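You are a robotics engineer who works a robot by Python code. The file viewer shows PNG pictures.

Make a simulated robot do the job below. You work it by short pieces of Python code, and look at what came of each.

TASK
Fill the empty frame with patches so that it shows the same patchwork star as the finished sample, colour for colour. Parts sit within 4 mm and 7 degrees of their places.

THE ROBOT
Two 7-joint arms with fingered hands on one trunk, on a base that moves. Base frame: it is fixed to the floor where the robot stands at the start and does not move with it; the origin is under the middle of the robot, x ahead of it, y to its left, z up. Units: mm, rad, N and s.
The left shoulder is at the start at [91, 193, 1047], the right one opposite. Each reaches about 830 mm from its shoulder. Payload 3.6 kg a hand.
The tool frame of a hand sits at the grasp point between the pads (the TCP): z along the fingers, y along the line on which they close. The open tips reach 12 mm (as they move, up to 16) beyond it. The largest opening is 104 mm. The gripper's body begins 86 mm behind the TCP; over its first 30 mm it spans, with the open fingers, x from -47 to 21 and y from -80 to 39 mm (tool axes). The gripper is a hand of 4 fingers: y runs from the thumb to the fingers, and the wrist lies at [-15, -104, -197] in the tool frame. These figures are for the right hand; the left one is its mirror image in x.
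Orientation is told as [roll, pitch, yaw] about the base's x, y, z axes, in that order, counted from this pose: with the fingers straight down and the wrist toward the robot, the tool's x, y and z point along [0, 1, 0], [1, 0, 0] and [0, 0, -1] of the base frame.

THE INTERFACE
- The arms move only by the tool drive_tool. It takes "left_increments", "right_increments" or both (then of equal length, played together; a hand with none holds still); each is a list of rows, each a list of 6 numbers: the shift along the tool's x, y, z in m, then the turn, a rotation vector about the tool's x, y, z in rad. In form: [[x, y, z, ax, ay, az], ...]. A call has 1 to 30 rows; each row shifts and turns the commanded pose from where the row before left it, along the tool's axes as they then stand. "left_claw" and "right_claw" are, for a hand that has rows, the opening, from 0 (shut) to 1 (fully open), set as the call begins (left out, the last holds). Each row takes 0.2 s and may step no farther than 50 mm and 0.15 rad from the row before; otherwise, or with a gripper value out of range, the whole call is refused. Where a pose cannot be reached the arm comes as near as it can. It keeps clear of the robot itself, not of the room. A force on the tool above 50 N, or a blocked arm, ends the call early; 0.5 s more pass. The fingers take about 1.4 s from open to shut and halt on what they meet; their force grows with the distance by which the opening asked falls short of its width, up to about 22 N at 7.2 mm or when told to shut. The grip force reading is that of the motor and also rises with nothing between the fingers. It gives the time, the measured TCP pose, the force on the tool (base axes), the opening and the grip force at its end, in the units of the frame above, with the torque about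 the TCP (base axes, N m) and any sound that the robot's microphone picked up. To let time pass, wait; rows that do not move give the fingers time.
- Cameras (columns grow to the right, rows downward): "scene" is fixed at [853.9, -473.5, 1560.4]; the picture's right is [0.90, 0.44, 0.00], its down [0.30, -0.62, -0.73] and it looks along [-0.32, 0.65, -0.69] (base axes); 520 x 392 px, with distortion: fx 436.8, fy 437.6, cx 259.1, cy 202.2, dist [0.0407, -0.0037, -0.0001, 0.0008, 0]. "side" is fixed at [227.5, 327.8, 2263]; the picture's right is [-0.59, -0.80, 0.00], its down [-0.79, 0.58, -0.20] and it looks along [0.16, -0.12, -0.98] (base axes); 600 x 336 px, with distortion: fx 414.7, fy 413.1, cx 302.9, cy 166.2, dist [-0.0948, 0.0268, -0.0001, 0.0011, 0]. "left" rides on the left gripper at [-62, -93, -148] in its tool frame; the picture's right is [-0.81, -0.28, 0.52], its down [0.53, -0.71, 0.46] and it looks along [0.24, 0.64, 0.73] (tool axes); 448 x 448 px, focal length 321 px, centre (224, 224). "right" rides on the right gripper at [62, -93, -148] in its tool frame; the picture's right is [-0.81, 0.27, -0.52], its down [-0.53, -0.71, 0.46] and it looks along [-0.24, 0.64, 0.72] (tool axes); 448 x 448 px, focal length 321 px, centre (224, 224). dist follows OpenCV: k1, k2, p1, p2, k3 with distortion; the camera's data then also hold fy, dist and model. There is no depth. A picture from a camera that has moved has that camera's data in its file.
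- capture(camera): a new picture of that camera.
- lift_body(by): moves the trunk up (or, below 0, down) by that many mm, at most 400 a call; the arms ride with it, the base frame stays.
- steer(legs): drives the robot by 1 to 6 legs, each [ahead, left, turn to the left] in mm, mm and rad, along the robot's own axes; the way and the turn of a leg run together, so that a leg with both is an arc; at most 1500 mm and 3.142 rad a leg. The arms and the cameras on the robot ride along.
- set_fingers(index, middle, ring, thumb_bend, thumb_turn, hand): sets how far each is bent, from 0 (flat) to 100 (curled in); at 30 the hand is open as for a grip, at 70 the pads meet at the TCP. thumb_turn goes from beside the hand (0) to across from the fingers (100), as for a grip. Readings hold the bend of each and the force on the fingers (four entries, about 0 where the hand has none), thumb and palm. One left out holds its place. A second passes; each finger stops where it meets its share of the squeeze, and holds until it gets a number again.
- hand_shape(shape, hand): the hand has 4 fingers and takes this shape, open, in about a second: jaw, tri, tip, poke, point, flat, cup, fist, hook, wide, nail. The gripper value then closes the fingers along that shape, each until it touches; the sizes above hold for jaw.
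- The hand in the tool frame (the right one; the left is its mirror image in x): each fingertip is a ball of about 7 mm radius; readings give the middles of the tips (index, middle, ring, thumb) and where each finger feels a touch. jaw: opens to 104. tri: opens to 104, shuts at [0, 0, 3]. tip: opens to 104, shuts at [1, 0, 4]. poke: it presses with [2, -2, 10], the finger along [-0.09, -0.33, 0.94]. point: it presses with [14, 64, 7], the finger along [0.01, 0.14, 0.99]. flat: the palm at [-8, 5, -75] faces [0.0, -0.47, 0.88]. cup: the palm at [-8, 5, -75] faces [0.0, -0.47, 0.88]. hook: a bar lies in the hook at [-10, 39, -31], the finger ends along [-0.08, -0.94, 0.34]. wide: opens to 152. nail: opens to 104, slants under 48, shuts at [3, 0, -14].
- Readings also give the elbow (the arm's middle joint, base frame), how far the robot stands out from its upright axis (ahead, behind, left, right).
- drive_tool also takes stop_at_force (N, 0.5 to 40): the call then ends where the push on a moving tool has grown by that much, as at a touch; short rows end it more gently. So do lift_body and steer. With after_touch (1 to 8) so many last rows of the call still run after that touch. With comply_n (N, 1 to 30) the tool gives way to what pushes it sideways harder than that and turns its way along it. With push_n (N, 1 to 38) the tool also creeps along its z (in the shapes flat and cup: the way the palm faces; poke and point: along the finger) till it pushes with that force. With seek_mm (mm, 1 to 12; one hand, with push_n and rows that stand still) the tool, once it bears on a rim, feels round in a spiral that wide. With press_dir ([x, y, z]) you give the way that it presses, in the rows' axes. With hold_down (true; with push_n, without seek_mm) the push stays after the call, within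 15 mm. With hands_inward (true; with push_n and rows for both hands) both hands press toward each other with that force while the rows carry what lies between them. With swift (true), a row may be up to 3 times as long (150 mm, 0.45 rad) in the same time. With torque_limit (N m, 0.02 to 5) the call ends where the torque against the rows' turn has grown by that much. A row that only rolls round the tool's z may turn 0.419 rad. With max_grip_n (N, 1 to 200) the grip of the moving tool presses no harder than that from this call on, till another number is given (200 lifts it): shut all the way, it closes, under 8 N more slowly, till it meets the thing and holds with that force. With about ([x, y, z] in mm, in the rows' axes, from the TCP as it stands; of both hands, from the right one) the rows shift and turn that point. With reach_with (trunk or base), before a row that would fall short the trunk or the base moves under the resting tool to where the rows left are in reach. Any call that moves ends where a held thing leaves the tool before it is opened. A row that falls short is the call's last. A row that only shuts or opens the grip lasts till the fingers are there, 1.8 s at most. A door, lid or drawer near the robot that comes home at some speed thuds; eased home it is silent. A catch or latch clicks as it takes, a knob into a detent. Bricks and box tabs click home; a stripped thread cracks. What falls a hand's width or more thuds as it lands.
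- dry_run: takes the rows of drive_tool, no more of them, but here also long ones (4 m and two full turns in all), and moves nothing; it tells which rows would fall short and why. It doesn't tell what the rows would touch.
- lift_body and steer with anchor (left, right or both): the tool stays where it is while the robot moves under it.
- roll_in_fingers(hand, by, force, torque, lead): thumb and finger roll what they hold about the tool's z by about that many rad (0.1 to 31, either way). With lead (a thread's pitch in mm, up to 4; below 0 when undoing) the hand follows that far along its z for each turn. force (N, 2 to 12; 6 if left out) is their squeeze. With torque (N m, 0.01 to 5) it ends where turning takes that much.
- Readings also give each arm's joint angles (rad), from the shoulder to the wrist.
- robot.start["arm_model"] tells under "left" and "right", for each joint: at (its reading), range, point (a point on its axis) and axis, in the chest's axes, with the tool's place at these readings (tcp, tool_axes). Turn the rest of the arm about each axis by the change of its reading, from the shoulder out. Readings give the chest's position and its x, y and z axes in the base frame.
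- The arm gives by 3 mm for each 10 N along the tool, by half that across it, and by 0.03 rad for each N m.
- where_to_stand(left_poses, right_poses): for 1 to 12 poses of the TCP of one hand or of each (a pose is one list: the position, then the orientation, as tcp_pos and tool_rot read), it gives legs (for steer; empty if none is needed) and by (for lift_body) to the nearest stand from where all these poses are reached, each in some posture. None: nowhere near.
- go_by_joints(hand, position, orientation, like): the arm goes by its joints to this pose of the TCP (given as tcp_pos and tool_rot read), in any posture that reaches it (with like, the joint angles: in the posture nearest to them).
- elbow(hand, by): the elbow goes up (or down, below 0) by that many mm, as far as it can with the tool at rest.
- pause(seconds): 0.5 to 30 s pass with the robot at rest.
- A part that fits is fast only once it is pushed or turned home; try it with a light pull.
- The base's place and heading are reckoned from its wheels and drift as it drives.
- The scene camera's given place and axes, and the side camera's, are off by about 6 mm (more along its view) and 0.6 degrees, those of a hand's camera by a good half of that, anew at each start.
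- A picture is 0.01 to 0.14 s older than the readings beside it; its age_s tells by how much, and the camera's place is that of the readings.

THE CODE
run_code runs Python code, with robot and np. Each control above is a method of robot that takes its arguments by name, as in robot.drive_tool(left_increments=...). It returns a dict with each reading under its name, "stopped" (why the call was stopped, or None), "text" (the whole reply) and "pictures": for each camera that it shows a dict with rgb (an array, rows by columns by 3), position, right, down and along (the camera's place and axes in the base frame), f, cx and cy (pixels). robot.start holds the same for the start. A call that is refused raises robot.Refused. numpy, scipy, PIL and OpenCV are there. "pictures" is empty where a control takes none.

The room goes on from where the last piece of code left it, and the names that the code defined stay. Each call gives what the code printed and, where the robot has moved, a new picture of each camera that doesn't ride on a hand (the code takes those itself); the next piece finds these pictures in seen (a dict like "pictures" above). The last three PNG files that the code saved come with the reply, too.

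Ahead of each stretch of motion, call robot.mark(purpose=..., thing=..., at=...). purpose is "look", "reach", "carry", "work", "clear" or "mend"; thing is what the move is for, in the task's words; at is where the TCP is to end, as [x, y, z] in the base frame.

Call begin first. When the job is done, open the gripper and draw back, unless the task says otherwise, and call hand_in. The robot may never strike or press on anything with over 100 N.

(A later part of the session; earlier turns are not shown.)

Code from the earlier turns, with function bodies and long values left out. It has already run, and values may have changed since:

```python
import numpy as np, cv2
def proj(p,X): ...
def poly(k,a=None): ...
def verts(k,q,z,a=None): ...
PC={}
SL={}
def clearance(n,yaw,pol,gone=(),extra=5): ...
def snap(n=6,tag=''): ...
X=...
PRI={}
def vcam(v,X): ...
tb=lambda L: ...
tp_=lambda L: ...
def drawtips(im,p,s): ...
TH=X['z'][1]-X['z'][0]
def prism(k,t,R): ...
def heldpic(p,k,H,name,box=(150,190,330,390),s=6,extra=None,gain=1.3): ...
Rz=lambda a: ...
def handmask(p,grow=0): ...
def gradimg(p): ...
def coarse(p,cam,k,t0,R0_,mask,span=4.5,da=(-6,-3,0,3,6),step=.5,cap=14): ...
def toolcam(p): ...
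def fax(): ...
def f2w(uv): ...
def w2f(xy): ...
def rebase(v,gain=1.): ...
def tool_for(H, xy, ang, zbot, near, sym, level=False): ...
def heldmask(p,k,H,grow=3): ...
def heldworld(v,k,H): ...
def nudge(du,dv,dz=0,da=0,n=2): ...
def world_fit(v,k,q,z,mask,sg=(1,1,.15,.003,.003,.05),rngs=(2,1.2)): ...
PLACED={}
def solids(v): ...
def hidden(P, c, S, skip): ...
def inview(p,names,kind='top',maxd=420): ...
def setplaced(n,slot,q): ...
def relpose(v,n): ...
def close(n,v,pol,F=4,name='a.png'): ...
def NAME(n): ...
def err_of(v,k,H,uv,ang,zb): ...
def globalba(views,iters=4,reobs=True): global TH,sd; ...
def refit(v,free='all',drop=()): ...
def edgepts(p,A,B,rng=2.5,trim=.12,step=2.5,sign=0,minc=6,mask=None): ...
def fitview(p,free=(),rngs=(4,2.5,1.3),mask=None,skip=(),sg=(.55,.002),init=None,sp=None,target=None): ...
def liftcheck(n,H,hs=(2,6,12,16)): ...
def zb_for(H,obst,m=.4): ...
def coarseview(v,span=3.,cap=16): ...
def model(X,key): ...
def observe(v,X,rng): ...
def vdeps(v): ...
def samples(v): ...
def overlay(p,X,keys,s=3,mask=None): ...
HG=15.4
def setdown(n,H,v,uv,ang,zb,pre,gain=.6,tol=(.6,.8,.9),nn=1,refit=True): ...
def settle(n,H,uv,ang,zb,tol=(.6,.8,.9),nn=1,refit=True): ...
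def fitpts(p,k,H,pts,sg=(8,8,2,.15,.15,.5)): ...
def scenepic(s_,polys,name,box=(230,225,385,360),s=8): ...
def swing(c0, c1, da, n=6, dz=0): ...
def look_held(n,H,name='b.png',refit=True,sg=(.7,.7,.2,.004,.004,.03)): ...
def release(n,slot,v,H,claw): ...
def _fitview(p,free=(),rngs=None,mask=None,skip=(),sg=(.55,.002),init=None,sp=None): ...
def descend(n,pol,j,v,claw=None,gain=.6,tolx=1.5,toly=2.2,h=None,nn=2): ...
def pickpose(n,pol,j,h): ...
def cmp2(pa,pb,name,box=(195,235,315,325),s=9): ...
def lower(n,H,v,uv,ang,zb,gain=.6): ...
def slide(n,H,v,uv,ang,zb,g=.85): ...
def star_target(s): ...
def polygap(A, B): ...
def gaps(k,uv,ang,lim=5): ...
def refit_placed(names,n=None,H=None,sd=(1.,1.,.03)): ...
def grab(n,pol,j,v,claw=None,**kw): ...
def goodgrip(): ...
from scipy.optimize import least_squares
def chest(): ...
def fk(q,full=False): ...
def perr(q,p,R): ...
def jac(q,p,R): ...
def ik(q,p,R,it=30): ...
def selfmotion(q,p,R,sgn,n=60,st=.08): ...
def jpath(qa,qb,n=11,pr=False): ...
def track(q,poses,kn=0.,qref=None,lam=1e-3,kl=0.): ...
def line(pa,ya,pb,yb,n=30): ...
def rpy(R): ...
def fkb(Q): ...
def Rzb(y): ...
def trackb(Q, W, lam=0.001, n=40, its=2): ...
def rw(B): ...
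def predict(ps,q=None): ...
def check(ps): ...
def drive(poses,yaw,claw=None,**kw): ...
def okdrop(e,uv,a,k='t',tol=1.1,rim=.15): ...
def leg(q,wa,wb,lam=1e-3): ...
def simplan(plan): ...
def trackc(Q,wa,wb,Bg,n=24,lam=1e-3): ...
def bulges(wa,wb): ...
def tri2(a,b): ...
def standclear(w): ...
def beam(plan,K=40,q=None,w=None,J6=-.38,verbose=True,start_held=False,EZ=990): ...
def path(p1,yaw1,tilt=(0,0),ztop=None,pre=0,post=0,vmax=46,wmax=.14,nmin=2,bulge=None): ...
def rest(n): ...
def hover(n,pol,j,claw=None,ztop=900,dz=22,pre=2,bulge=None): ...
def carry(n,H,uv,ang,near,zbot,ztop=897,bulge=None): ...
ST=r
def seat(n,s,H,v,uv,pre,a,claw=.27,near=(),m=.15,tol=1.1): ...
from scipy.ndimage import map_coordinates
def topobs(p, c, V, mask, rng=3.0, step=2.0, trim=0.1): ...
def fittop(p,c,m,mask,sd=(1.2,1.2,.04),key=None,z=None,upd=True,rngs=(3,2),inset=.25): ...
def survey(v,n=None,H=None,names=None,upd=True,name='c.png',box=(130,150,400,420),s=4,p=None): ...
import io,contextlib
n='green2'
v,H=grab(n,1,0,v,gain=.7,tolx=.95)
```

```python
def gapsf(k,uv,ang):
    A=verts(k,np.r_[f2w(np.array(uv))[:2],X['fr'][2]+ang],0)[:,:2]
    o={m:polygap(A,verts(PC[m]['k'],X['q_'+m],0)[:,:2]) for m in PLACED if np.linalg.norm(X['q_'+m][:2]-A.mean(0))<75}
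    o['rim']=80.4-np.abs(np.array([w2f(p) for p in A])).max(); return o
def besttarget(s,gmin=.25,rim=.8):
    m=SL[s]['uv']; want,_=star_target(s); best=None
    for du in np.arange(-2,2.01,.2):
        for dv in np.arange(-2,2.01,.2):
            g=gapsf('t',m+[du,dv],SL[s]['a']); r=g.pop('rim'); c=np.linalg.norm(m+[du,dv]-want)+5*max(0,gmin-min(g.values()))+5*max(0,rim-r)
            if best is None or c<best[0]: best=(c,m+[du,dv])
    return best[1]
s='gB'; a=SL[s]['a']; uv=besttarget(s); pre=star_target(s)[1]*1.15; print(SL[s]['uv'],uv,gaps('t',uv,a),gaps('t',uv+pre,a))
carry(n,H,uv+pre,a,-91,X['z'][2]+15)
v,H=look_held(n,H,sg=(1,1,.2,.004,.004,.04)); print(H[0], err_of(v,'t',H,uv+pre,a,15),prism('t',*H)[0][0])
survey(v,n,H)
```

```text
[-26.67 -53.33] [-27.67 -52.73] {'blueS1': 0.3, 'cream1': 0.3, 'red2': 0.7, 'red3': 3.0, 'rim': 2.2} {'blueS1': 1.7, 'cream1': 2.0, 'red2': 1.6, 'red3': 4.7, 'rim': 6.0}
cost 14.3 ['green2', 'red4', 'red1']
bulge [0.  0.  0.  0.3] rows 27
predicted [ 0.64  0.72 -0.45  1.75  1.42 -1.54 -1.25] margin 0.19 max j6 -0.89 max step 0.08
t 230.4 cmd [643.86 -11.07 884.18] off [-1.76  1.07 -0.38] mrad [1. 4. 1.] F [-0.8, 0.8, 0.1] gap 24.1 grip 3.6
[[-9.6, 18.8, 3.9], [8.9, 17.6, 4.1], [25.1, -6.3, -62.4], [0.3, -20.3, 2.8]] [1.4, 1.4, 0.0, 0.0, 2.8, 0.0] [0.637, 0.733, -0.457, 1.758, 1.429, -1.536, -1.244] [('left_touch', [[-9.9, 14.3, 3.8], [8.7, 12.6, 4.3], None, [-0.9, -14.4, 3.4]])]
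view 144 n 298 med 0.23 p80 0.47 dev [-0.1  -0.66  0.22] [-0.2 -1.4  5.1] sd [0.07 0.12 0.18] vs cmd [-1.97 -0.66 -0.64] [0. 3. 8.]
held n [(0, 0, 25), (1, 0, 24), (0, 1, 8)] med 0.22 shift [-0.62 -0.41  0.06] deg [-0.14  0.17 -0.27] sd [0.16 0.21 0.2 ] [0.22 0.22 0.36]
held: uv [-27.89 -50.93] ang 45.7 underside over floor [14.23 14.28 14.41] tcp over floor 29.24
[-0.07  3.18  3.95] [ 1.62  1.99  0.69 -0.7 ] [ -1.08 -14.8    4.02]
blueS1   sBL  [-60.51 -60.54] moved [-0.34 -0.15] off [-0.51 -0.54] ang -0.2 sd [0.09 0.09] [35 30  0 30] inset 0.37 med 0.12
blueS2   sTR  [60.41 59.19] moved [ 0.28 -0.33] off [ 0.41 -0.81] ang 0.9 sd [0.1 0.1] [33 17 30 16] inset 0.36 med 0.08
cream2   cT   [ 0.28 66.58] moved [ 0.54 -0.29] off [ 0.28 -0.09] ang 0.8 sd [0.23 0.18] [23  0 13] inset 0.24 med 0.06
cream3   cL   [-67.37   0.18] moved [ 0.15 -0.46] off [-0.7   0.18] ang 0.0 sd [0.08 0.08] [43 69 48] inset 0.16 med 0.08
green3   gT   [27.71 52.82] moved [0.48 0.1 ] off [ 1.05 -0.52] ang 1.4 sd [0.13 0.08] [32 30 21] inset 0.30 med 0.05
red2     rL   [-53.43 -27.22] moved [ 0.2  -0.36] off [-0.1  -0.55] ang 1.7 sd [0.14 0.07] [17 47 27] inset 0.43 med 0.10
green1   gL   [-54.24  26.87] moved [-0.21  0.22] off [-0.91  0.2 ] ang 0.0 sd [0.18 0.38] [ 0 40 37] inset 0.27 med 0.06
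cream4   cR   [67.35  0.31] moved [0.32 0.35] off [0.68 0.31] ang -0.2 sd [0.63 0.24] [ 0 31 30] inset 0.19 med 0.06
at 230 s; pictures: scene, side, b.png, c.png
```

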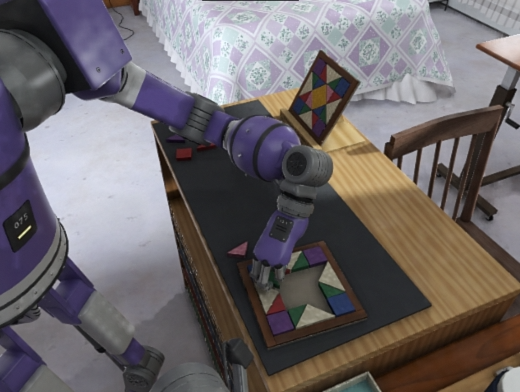

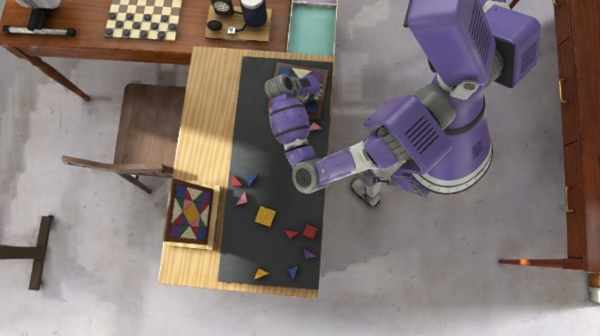

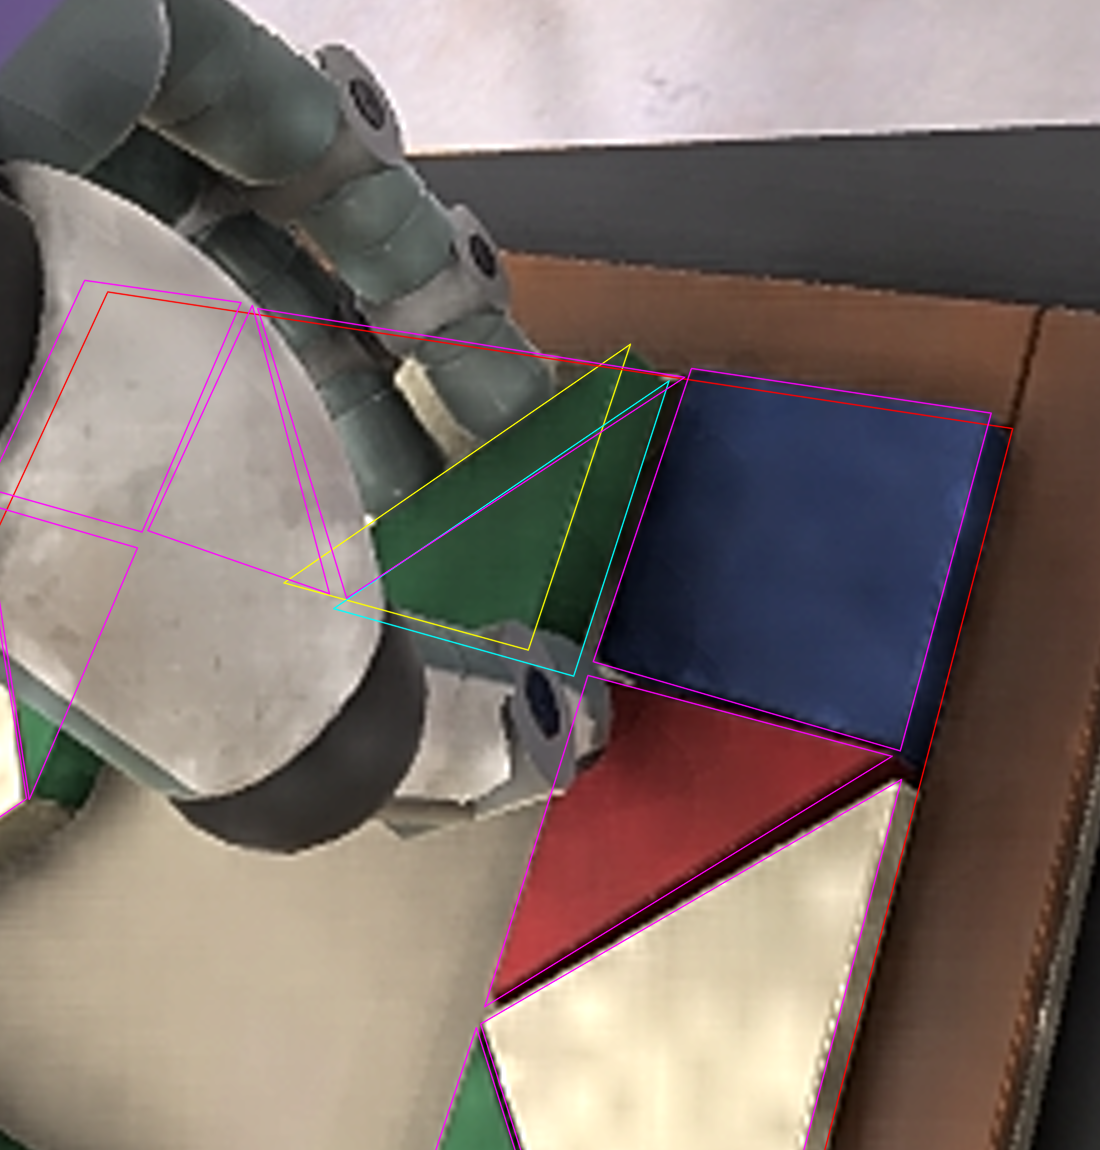

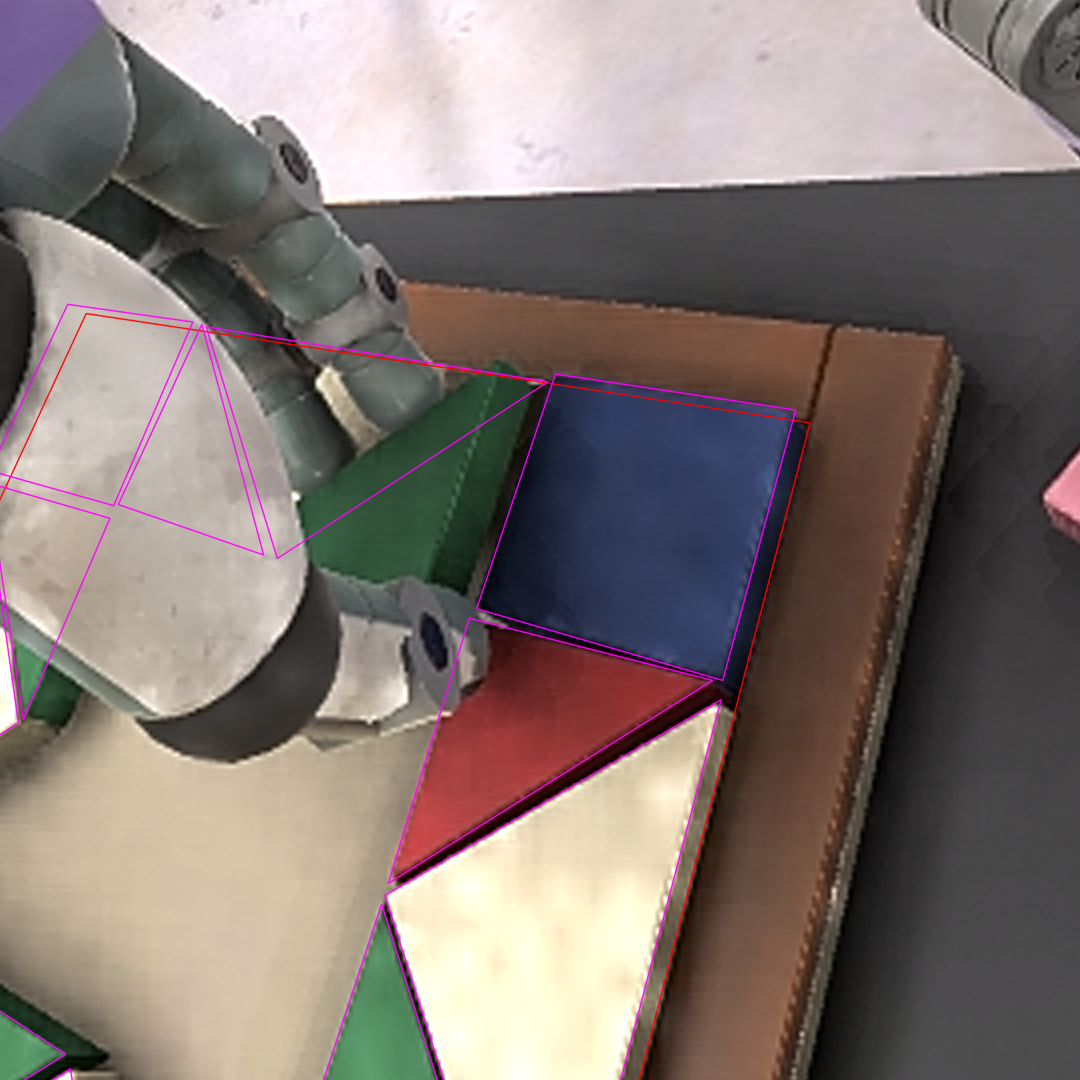

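```python
def seat(n,s,H,v,uv,pre,a,claw=.27,m=.2,tol=1.1,gmin=-9):
    k=PC[n]['k']; zb=zb_for(H,11,m)
    v=lower(n,H,v,uv+pre,a,zb+.1,gain=.65); F=ST['left_ft_force']; print(F)
    if F[2]>2.2: raise RuntimeError('touch %s'%F)
    e=err_of(v,k,H,uv,a,zb)
    for it in range(3):
        if okdrop(e,uv,a,k,tol=tol) and min(gaps(k,uv-e[:2],a-np.radians(e[3])).values())>gmin: break
        if it==2: globals()['v']=v; raise RuntimeError('not on mark')
        v,e=slide(n,H,v,uv,a,zb,g=.95 if it==0 else .8); F=ST['left_ft_force']; print(F)
        if np.linalg.norm(F)>3: globals()['v']=v; raise RuntimeError('touch %s'%F)
    v=release(n,s,v,H,claw); survey(v); return v
uv=np.array([-27.6,-53.8]); pre=np.array([1.3,4.4]); print(gaps('t',uv,a),gaps('t',uv+pre,a))
v=seat(n,s,H,v,uv,pre,a,claw=.33)
```

```text
{'blueS1': 0.7, 'cream1': -0.5, 'red2': 1.5, 'red3': 3.7, 'rim': 1.1} {'blueS1': 2.0, 'cream1': 1.7, 'red2': 1.3, 'red3': 4.4, 'rim': 5.5}
t 231.7 cmd [644.1  -11.81 879.2 ] off [ 0.6   0.51 -0.9 ] mrad [ 4. -1. -4.] F [0.5, 0.3, -0.8] gap 24.1 grip 2.8
view 145 n 293 med 0.15 p80 0.29 dev [-0.02 -0.24  0.07] [ 1.3 -1.1  1.7] sd [0.07 0.12 0.17] vs cmd [-0.08 -0.42 -0.68] [ 4. -1. -3.]
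held: uv [-26.07 -49.7 ] ang 44.83 underside over floor [9.27 9.08 9.47] tcp over floor 24.22
  err [-0.21  0.32  0.69  0.17] [1.4, 1.4, 0.0, 0.1, 3.1, 0.1] [[-8.7, 13.8, 3.8], [7.4, 12.8, 3.7], None, [-0.7, -15.4, 4.1]]
[0.5, 0.3, -0.8]
  now {'blueS1': 2.2, 'cream1': 1.4, 'red2': 1.5, 'red3': 3.9, 'rim': 5.3}
t 232.6 cmd [640.32 -13.49 879.58] off [-0.92  0.59 -0.28] mrad [ 4. -1. -7.] F [0.3, 0.1, 0.6] gap 24.1 grip 2.4
view 146 n 280 med 0.15 p80 0.3 dev [ 1.06 -0.89 -0.2 ] [ 0.8 -0.3  1. ] sd [0.07 0.12 0.18] vs cmd [ 0.03 -0.46 -0.38] [ 4. -1. -6.]
held: uv [-27.41 -53.53] ang 44.8 underside over floor [ 9.96  9.78 10.14] tcp over floor 24.9
  err [-0.17 -0.25 -0.09  0.2 ] [1.3, 1.5, 0.0, 0.0, 2.8, 0.0] [[-9.6, 14.2, 4.0], [9.4, 12.6, 4.2], None, [-1.5, -14.6, 2.7]]
[0.3, 0.1, 0.6]
  now {'blueS1': 0.9, 'cream1': -0.4, 'red2': 1.2, 'red3': 3.4, 'rim': 1.4}
t 234.1 cmd [640.32 -13.49 879.58] off [-0.82  0.69 -0.18] mrad [ 4. -1. -7.] F [1.5, -0.1, -0.1] gap 32.6 grip 0.0
coarse 14.4 [ 0.5 -0.5] 0.0
view 147 n 283 med 0.14 p80 0.29 dev [ 1.08 -1.01 -0.27] [ 0.6 -0.7  2.1] sd [0.07 0.12 0.18] vs cmd [ 0.17 -0.49 -0.4 ] [ 4. -1. -5.]
PLACED green2 gB [-27.43 -53.55] off [-0.76 -0.21] -0.2 [1.5  1.5  0.05] [0.0, 0.0, 0.0, 0.0, 0.0, 0.0]
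blueS1   sBL  [-60.55 -60.66] moved [-0.04 -0.12] off [-0.55 -0.66] ang -0.2 sd [0.08 0.08] [34 30 31 32] inset 0.21 med 0.28
blueS2   sTR  [60.65 59.03] moved [ 0.24 -0.16] off [ 0.65 -0.97] ang 0.9 sd [0.1 0.1] [30 18 31  9] inset 0.40 med 0.06
cream2   cT   [ 0.31 66.36] moved [ 0.04 -0.22] off [ 0.31 -0.31] ang 0.7 sd [0.27 0.19] [15  0  8] inset 0.24 med 0.05
cream3   cL   [-67.29   0.2 ] moved [0.08 0.02] off [-0.62  0.2 ] ang -0.1 sd [0.08 0.08] [40 68 49] inset 0.14 med 0.08
cream1   cB   [ -1.48 -66.75] moved [-0.08 -0.77] off [-1.48 -0.08] ang -0.1 sd [0.53 0.28] [32  6  0] inset 0.22 med 0.25
green3   gT   [27.96 52.72] moved [ 0.25 -0.09] off [ 1.3  -0.61] ang 1.3 sd [0.12 0.09] [28 21 22] inset 0.30 med 0.06
red2     rL   [-53.45 -27.32] moved [-0.02 -0.11] off [-0.12 -0.66] ang 1.5 sd [0.14 0.07] [16 48 26] inset 0.36 med 0.10
green1   gL   [-54.12  26.91] moved [0.12 0.04] off [-0.78  0.25] ang -0.0 sd [0.18 0.37] [ 0 38 35] inset 0.25 med 0.06
cream4   cR   [67.36 -0.11] moved [ 0.01 -0.43] off [ 0.69 -0.11] ang -0.2 sd [0.26 0.16] [ 2 39 30] inset 0.11 med 0.08
green2   gB   [-27.3  -52.99] moved [0.13 0.55] off [-0.63  0.34] ang 0.2 sd [0.46 0.23] [31 36  0] inset 0.30 med 0.14
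at 234 s; pictures: scene, side, b.png, c.png
```

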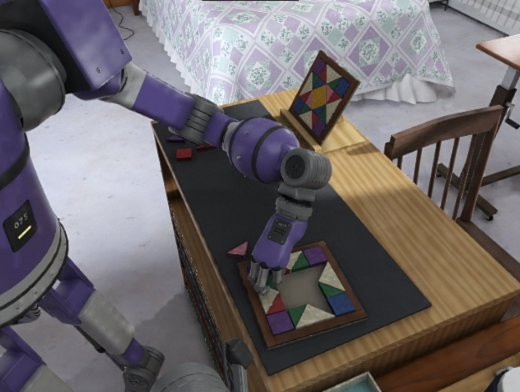

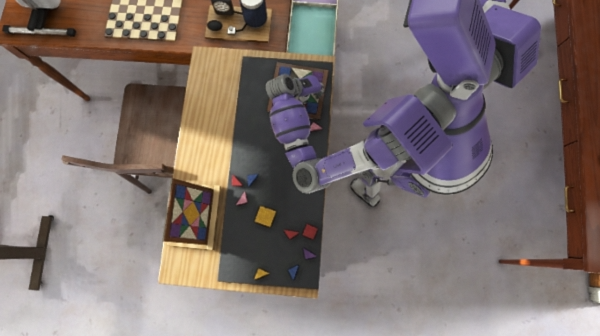

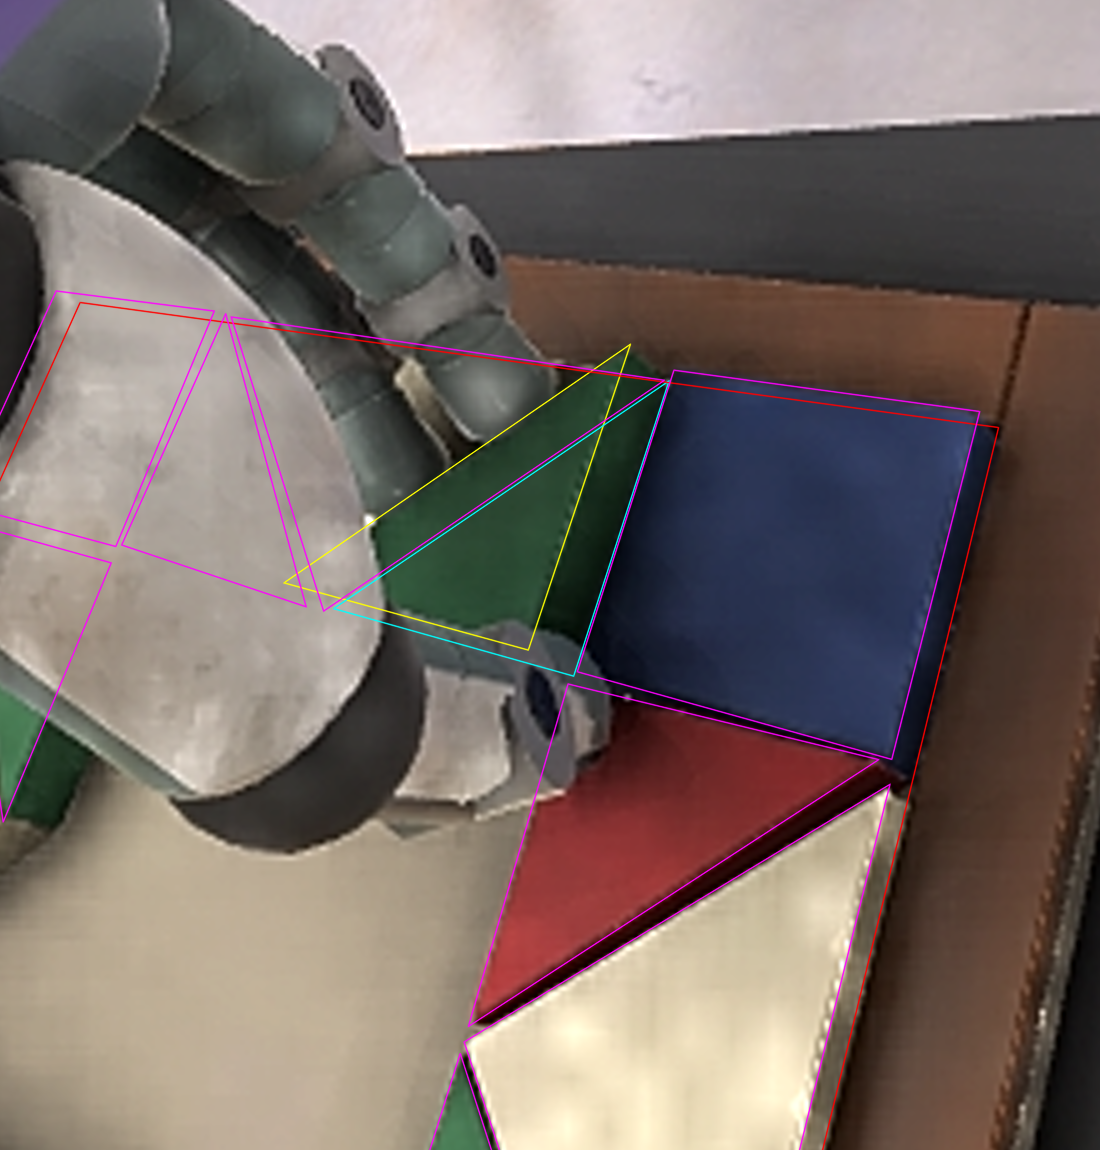

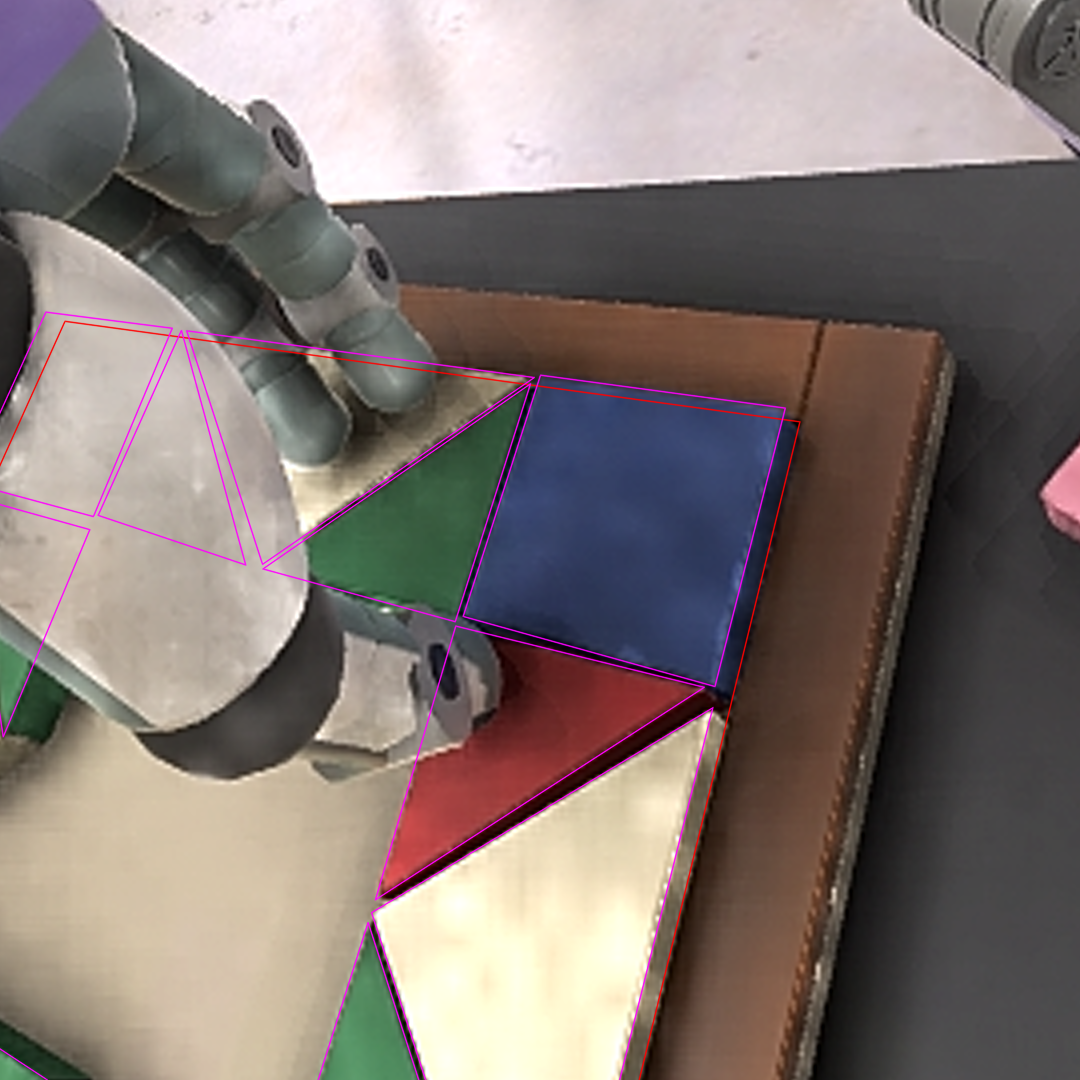

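```python
n='red4'; print(clearance(n,pickpose(n,1,0,HG)[1],1,gone=tuple(PLACED)))
v=hover(n,1,0,claw=.37)
```

```text
(np.float64(26.5), 'redS')
cost 19.8 ['red4', 'red1', 'blue1']
bulge [40.86 41.64  0.    0.  ] rows 16
predicted [-0.72  0.73  1.06  1.4   1.8  -1.58 -1.87] margin 0.42 max j6 -1.34 max step 0.12
t 237.8 cmd [293.46 326.61 885.62] off [ 1.34 -0.61 -0.12] mrad [ 3. -2. -7.] F [0.4, -0.4, 0.0] gap 36.3 grip 0.1
coarse 12.0 [-1.5  0.5] 0.0
held n [(0, 0, 25), (1, 0, 24), (0, 1, 33)] med 0.19 shift [ 0.18  0.31 -0.  ] deg [ 0.   -0.02 -0.14] sd [0.06 0.12 0.01] [0.06 0.06 0.22]
far view 148 vs cmd [ 1.95 -0.59  0.68] [ 2. -3. -7.]
red4 [293.87 325.22   2.33] in tool [-1.76 -0.44 27.08] [-0.688, 0.712, 1.07, 1.408, 1.765, -1.611, -1.866] [104.7, 158.9, 1133.1]
at 238 s; pictures: scene, side, a.png
```

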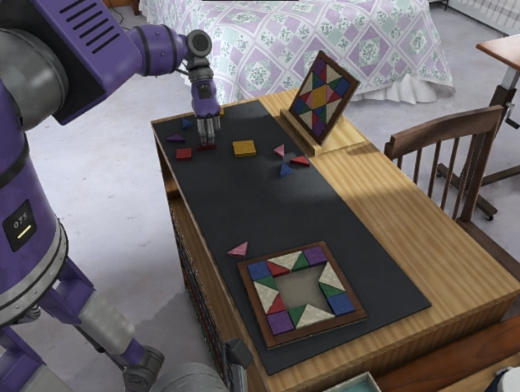

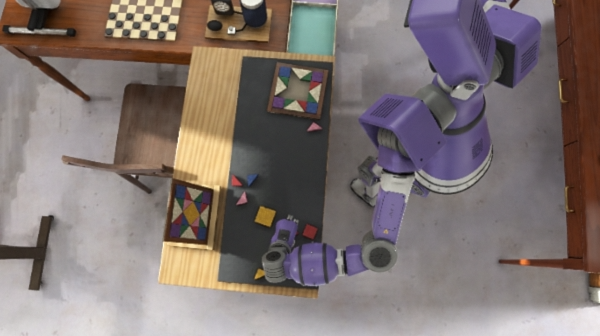

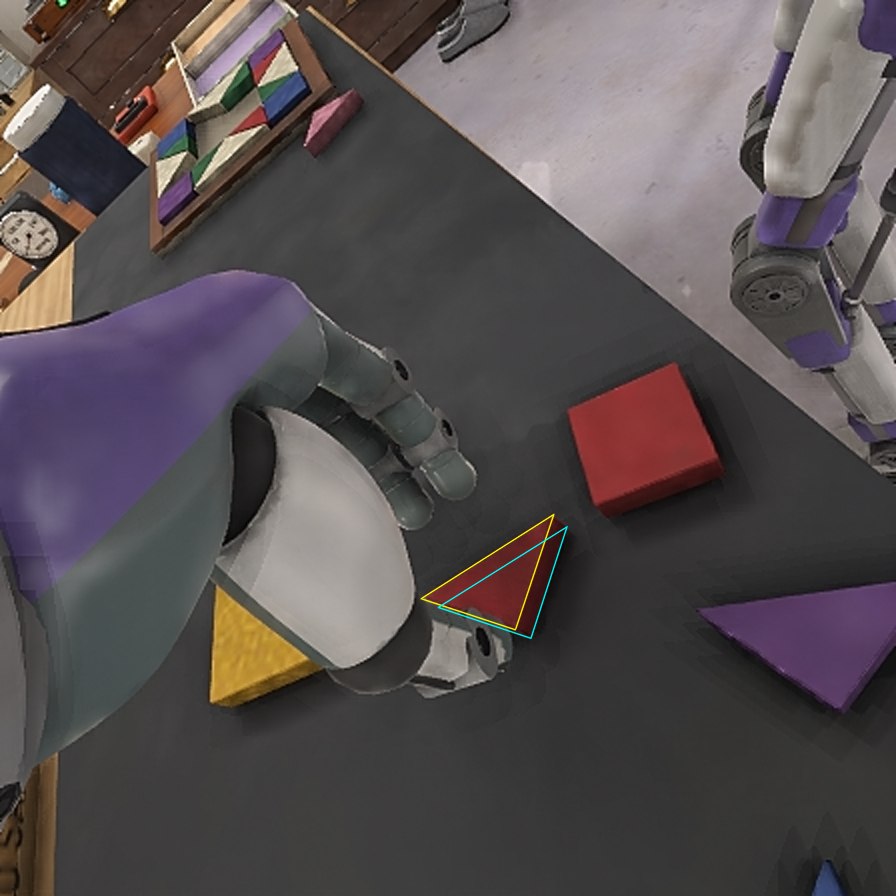

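```python
v,H=grab(n,1,0,v,gain=.7,tolx=.95); print(goodgrip(),prism('t',*H)[0][0])
```

```text
t 239.3 cmd [292.14 327.43 863.92] off [-1.14  2.57 -0.42] mrad [2. 1. 5.] F [-1.0, 0.6, -0.1] gap 36.3 grip 0.1
coarse 11.6 [-0.5 -1. ] 2.0
held n [(0, 0, 26), (1, 0, 25), (0, 1, 18)] med 0.22 shift [ 0.11 -0.72 -0.  ] deg [ 0.   -0.02 -2.06] sd [0.06 0.14 0.01] [0.06 0.06 0.28]
far view 149 vs cmd [-1.04  1.05 -0.56] [2. 1. 4.]
  patch in tool [-1.62  5.28  4.15] err [-2.13  2.48 -0.27] [0.1, 0.0, 0.0, 0.0, 0.1, 0.1]
t 239.9 cmd [292.23 324.98 864.07] off [-1.03  2.62  0.33] mrad [2. 1. 5.] F [-0.1, 0.3, 0.1] gap 36.3 grip 0.1
coarse 12.2 [1. 1.] 0.0
held n [(0, 0, 27), (1, 0, 26), (0, 1, 27)] med 0.19 shift [-0.25 -0.29 -0.  ] deg [ 0.   -0.02 -0.01] sd [0.06 0.12 0.01] [0.06 0.06 0.26]
far view 150 vs cmd [-0.67  1.86  0.86] [2. 1. 5.]
  patch in tool [0.18 3.75 5.72] err [-0.32  0.95  1.31] [0.0, 0.0, 0.0, 0.1, 0.0, 0.0]
t 240.6 cmd [292.53 324.29 863.29] off [-1.23  2.31  1.21] mrad [2. 1. 5.] F [0.3, 0.0, -0.5] gap 36.3 grip 0.0
coarse 11.8 [0.  0.5] 0.0
held n [(0, 0, 27), (1, 0, 26), (0, 1, 26)] med 0.17 shift [ 0.09 -0.75 -0.  ] deg [-0.   -0.01  0.24] sd [0.06 0.12 0.01] [0.06 0.06 0.27]
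far view 151 vs cmd [-1.31  1.46  1.4 ] [2. 1. 5.]
  patch in tool [1.06 3.43 5.48] err [0.49 0.63 1.06] [0.0, 0.0, 0.0, 0.0, 0.0, 0.0]
Traceback (most recent call last):
  File "code150", line 1, in <module>
    v,H=grab(n,1,0,v,gain=.7,tolx=.95); print(goodgrip(),prism('t',*H)[0][0])
        ~~~~^^^^^^^^^^^^^^^^^^^^^^^^^^
  File "code90", line 6, in grab
    Image.fromarray(overlay(vcam(v,X),X,v['keys'],s=2)).save('a.png'); raise RuntimeError('not centred %s'%e)
                                                                       ^^^^^^^^^^^^^^^^^^^^^^^^^^^^^^^^^^^^^^
RuntimeError: not centred [0.49 0.63 1.06]
at 241 s; pictures: scene, side, a.png
```

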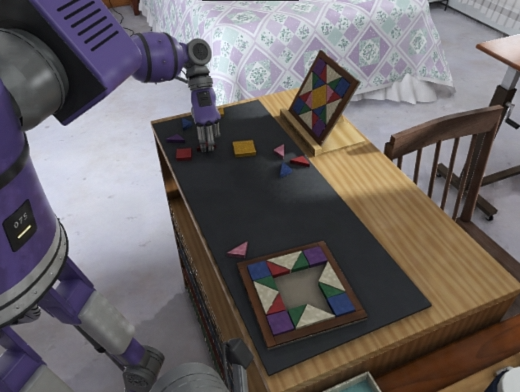

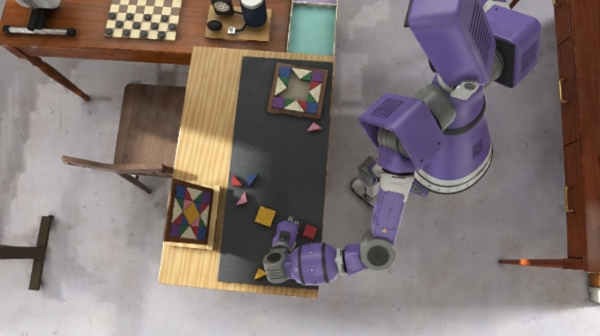

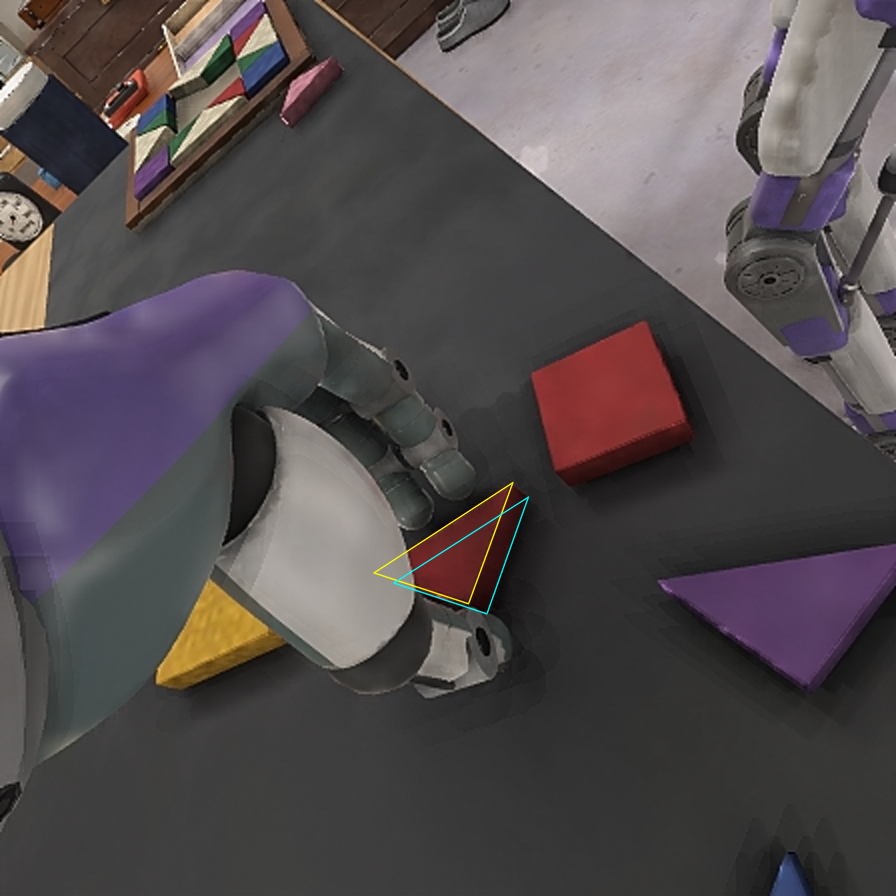

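```python
nudge(0,0,-.8,n=1)
p=snap(4,'down '+n); v=fitview(p,free=['p_'+n],rngs=(3,2,1.3)); t,R=relpose(v,n); ax=prism('t',t,R)[0][0,0]; print(t,ax); rebase(v,.5)
if abs(ax-.2)<1.1 and t[2]<5.3:
    H=close(n,v,1); print(goodgrip(),prism('t',*H)[0][0])
```

```text
t 241.0 cmd [291.61 325.32 863.47] off [ 0.09  0.58 -0.17] mrad [1. 0. 1.] F [-0.8, 0.0, 0.6] gap 36.3 grip 0.1
coarse 11.9 [0.5 0. ] 0.0
held n [(0, 0, 27), (1, 0, 26), (0, 1, 26)] med 0.19 shift [-0.21 -0.46 -0.  ] deg [ 0.   -0.02 -0.05] sd [0.06 0.12 0.01] [0.06 0.06 0.26]
far view 152 vs cmd [ 0.17 -0.2   0.01] [0. 1. 1.]
[0.98 3.11 4.27] 0.6214429281949316
t 242.1 cmd [291.7  325.21 863.47] off [-0.1   0.79 -0.27] mrad [ 1. -0.  0.] F [-0.2, -0.4, 0.1] gap 24.0 grip 4.1
[[-8.8, 19.7, 3.7], [9.1, 17.8, 4.2], [26.1, -8.1, -58.3], [-0.6, -19.9, 3.3]] [1.5, 2.6, 0.1, 0.0, 4.0, 0.0] [-0.648, 0.707, 1.018, 1.349, 1.74, -1.583, -1.913] [('left_touch', [[-8.9, 14.6, 3.9], [7.4, 13.4, 5.0], None, [0.2, -14.1, 3.5]])]
far view 153 vs cmd [ 0.04 -0.04 -0.09] [0. 0. 1.]
coarse 8.8 [0. 1.] 0.0
held n [(0, 0, 24), (1, 0, 23), (0, 1, 9)] med 0.27 shift [ 0.12 -0.5   0.04] deg [-0.11  0.12 -1.71] sd [0.16 0.19 0.15] [0.17 0.17 0.4 ]
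in hand [1.1  3.61 4.21]
True [  0.21 -14.37   4.28]
at 242 s; pictures: scene, side, a.png
```

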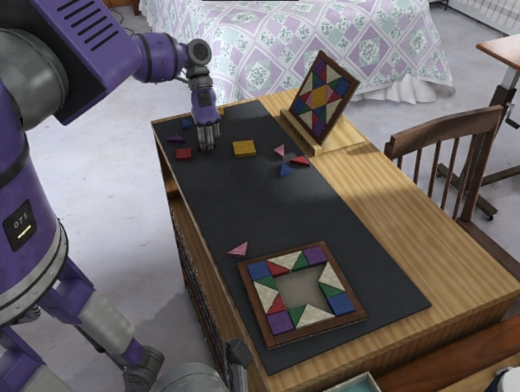

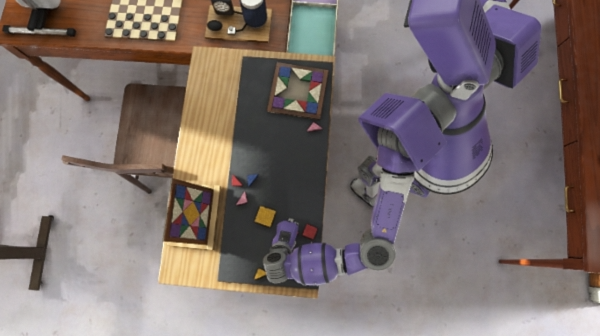

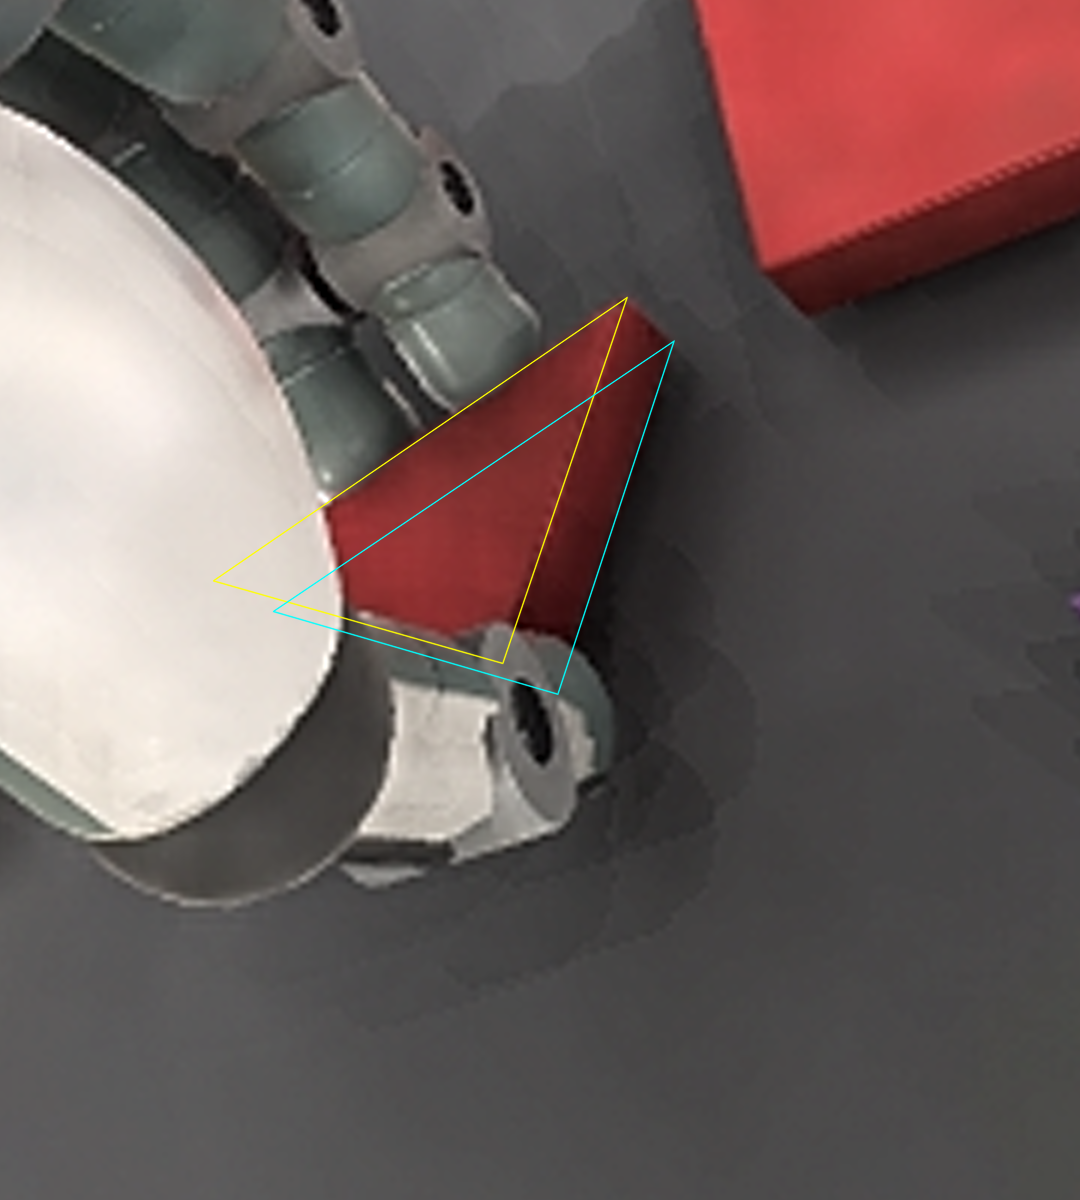

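```python
s='rT'; a=SL[s]['a']; uv=besttarget(s); pre=star_target(s)[1]*1.15; print(SL[s]['uv'],uv,gaps('t',uv,a),gaps('t',uv+pre,a))
carry(n,H,uv+pre,a,-1,X['z'][2]+15)
v,H=look_held(n,H,sg=(1,1,.2,.004,.004,.04)); print(H[0], err_of(v,'t',H,uv+pre,a,15),prism('t',*H)[0][0])
survey(v,n,H); print(besttarget(s),gaps('t',uv,a))
```

```text
[-26.67  53.33] [-27.27  54.13] {'purple1': 1.0, 'cream2': 0.4, 'green3': 4.7, 'green1': 1.8, 'rim': 0.8} {'purple1': 2.4, 'cream2': 2.2, 'green3': 3.6, 'green1': 2.8, 'rim': 4.6}
cost 15.9 ['red4', 'red1', 'blue1']
bulge [-32.   -50.75   0.     0.  ] rows 17
predicted [ 0.35  0.4  -0.04  1.98  0.43 -1.35  0.02] margin 0.2 max j6 -1.19 max step 0.1
t 245.8 cmd [711.94  53.33 884.49] off [-1.14 -0.03 -1.59] mrad [-3. -1. -5.] F [0.1, -0.9, 0.7] gap 22.0 grip 4.2
[[-9.2, 18.7, 3.8], [8.1, 17.8, 4.2], [25.2, -6.4, -62.2], [-0.6, -19.9, 3.3]] [1.6, 2.1, 0.0, 0.1, 3.8, 0.1] [0.344, 0.412, -0.042, 1.984, 0.442, -1.344, 0.026] [('left_touch', [[-9.2, 14.2, 4.0], [8.1, 12.6, 3.8], None, [0.2, -14.1, 2.9]])]
view 154 n 416 med 0.29 p80 0.47 dev [1.13 0.28 0.29] [-4.6 -1.1  1.2] sd [0.06 0.06 0.12] vs cmd [ 0.13 -0.42 -1.16] [-8. -1. -4.]
held n [(0, 0, 24), (1, 0, 22), (0, 1, 8)] med 0.17 shift [ 0.11 -0.56  0.02] deg [-0.01  0.03  1.19] sd [0.16 0.21 0.2 ] [0.22 0.22 0.4 ]
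held: uv [-25.87  49.78] ang 133.6 underside over floor [13.71 14.01 13.71] tcp over floor 29.03
[1.21 3.05 4.23] [0.01 0.56 1.19 1.4 ] [  0.69 -14.95   4.3 ]
purple2  sBR  [ 60.61 -60.73] moved [-0.06 -0.3 ] off [ 0.61 -0.73] ang 0.1 sd [0.11 0.12] [14  0  7 29] inset 0.21 med 0.09
purple1  sTL  [-60.29  60.13] moved [0.22 0.1 ] off [-0.29  0.13] ang -0.1 sd [0.23 0.18] [17  0  0 15] inset 0.26 med 0.10
blueS1   sBL  [-60.54 -60.29] moved [0.01 0.37] off [-0.54 -0.29] ang -0.0 sd [0.16 0.07] [ 0  0 32 49] inset 0.24 med 0.06
blueS2   sTR  [60.41 59.26] moved [-0.24  0.23] off [ 0.41 -0.74] ang 1.0 sd [0.1 0.1] [23 24 22 22] inset 0.24 med 0.07
cream2   cT   [ 0.32 66.6 ] moved [0.01 0.24] off [ 0.32 -0.07] ang 0.7 sd [0.74 0.22] [27  1  0] inset 0.24 med 0.07
cream3   cL   [-67.39   0.63] moved [-0.1   0.43] off [-0.72  0.63] ang -0.1 sd [0.08 0.07] [48 81 67] inset 0.32 med 0.07
cream1   cB   [ -1.37 -66.43] moved [0.1  0.32] off [-1.37  0.24] ang -0.3 sd [0.15 0.13] [34  0 23] inset 0.24 med 0.08
green3   gT   [27.88 52.72] moved [-0.08 -0.  ] off [ 1.21 -0.61] ang 1.3 sd [0.14 0.09] [22 27 26] inset 0.38 med 0.07
red2     rL   [-53.58 -26.95] moved [-0.13  0.37] off [-0.25 -0.29] ang 1.4 sd [0.08 0.06] [41 67 48] inset 0.67 med 0.15
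red3     rB   [ 26.8  -53.99] moved [-0.14 -0.23] off [ 0.13 -0.66] ang -2.1 sd [0.11 0.09] [34 23 14] inset 0.42 med 0.12
green1   gL   [-53.92  26.57] moved [ 0.19 -0.34] off [-0.59 -0.09] ang -0.2 sd [0.07 0.14] [20 47 10] inset 0.45 med 0.04
cream4   cR   [67.35  0.04] moved [-0.01  0.16] off [0.68 0.04] ang -0.1 sd [0.11 0.1 ] [50 62 31] inset 0.17 med 0.07
green4   gR   [ 53.66 -26.19] moved [ 0.23 -0.34] off [0.33 0.48] ang 0.3 sd [0.08 0.11] [29 49 34] inset 0.40 med 0.08
green2   gB   [-27.85 -53.03] moved [-0.56 -0.04] off [-1.19  0.3 ] ang 0.2 sd [0.09 0.08] [33 38 28] inset 0.49 med 0.13
[-27.27  54.13] {'purple1': 0.9, 'cream2': 0.6, 'green3': 4.7, 'green1': 2.1, 'rim': 0.8}
at 246 s; pictures: scene, side, b.png, c.png
```

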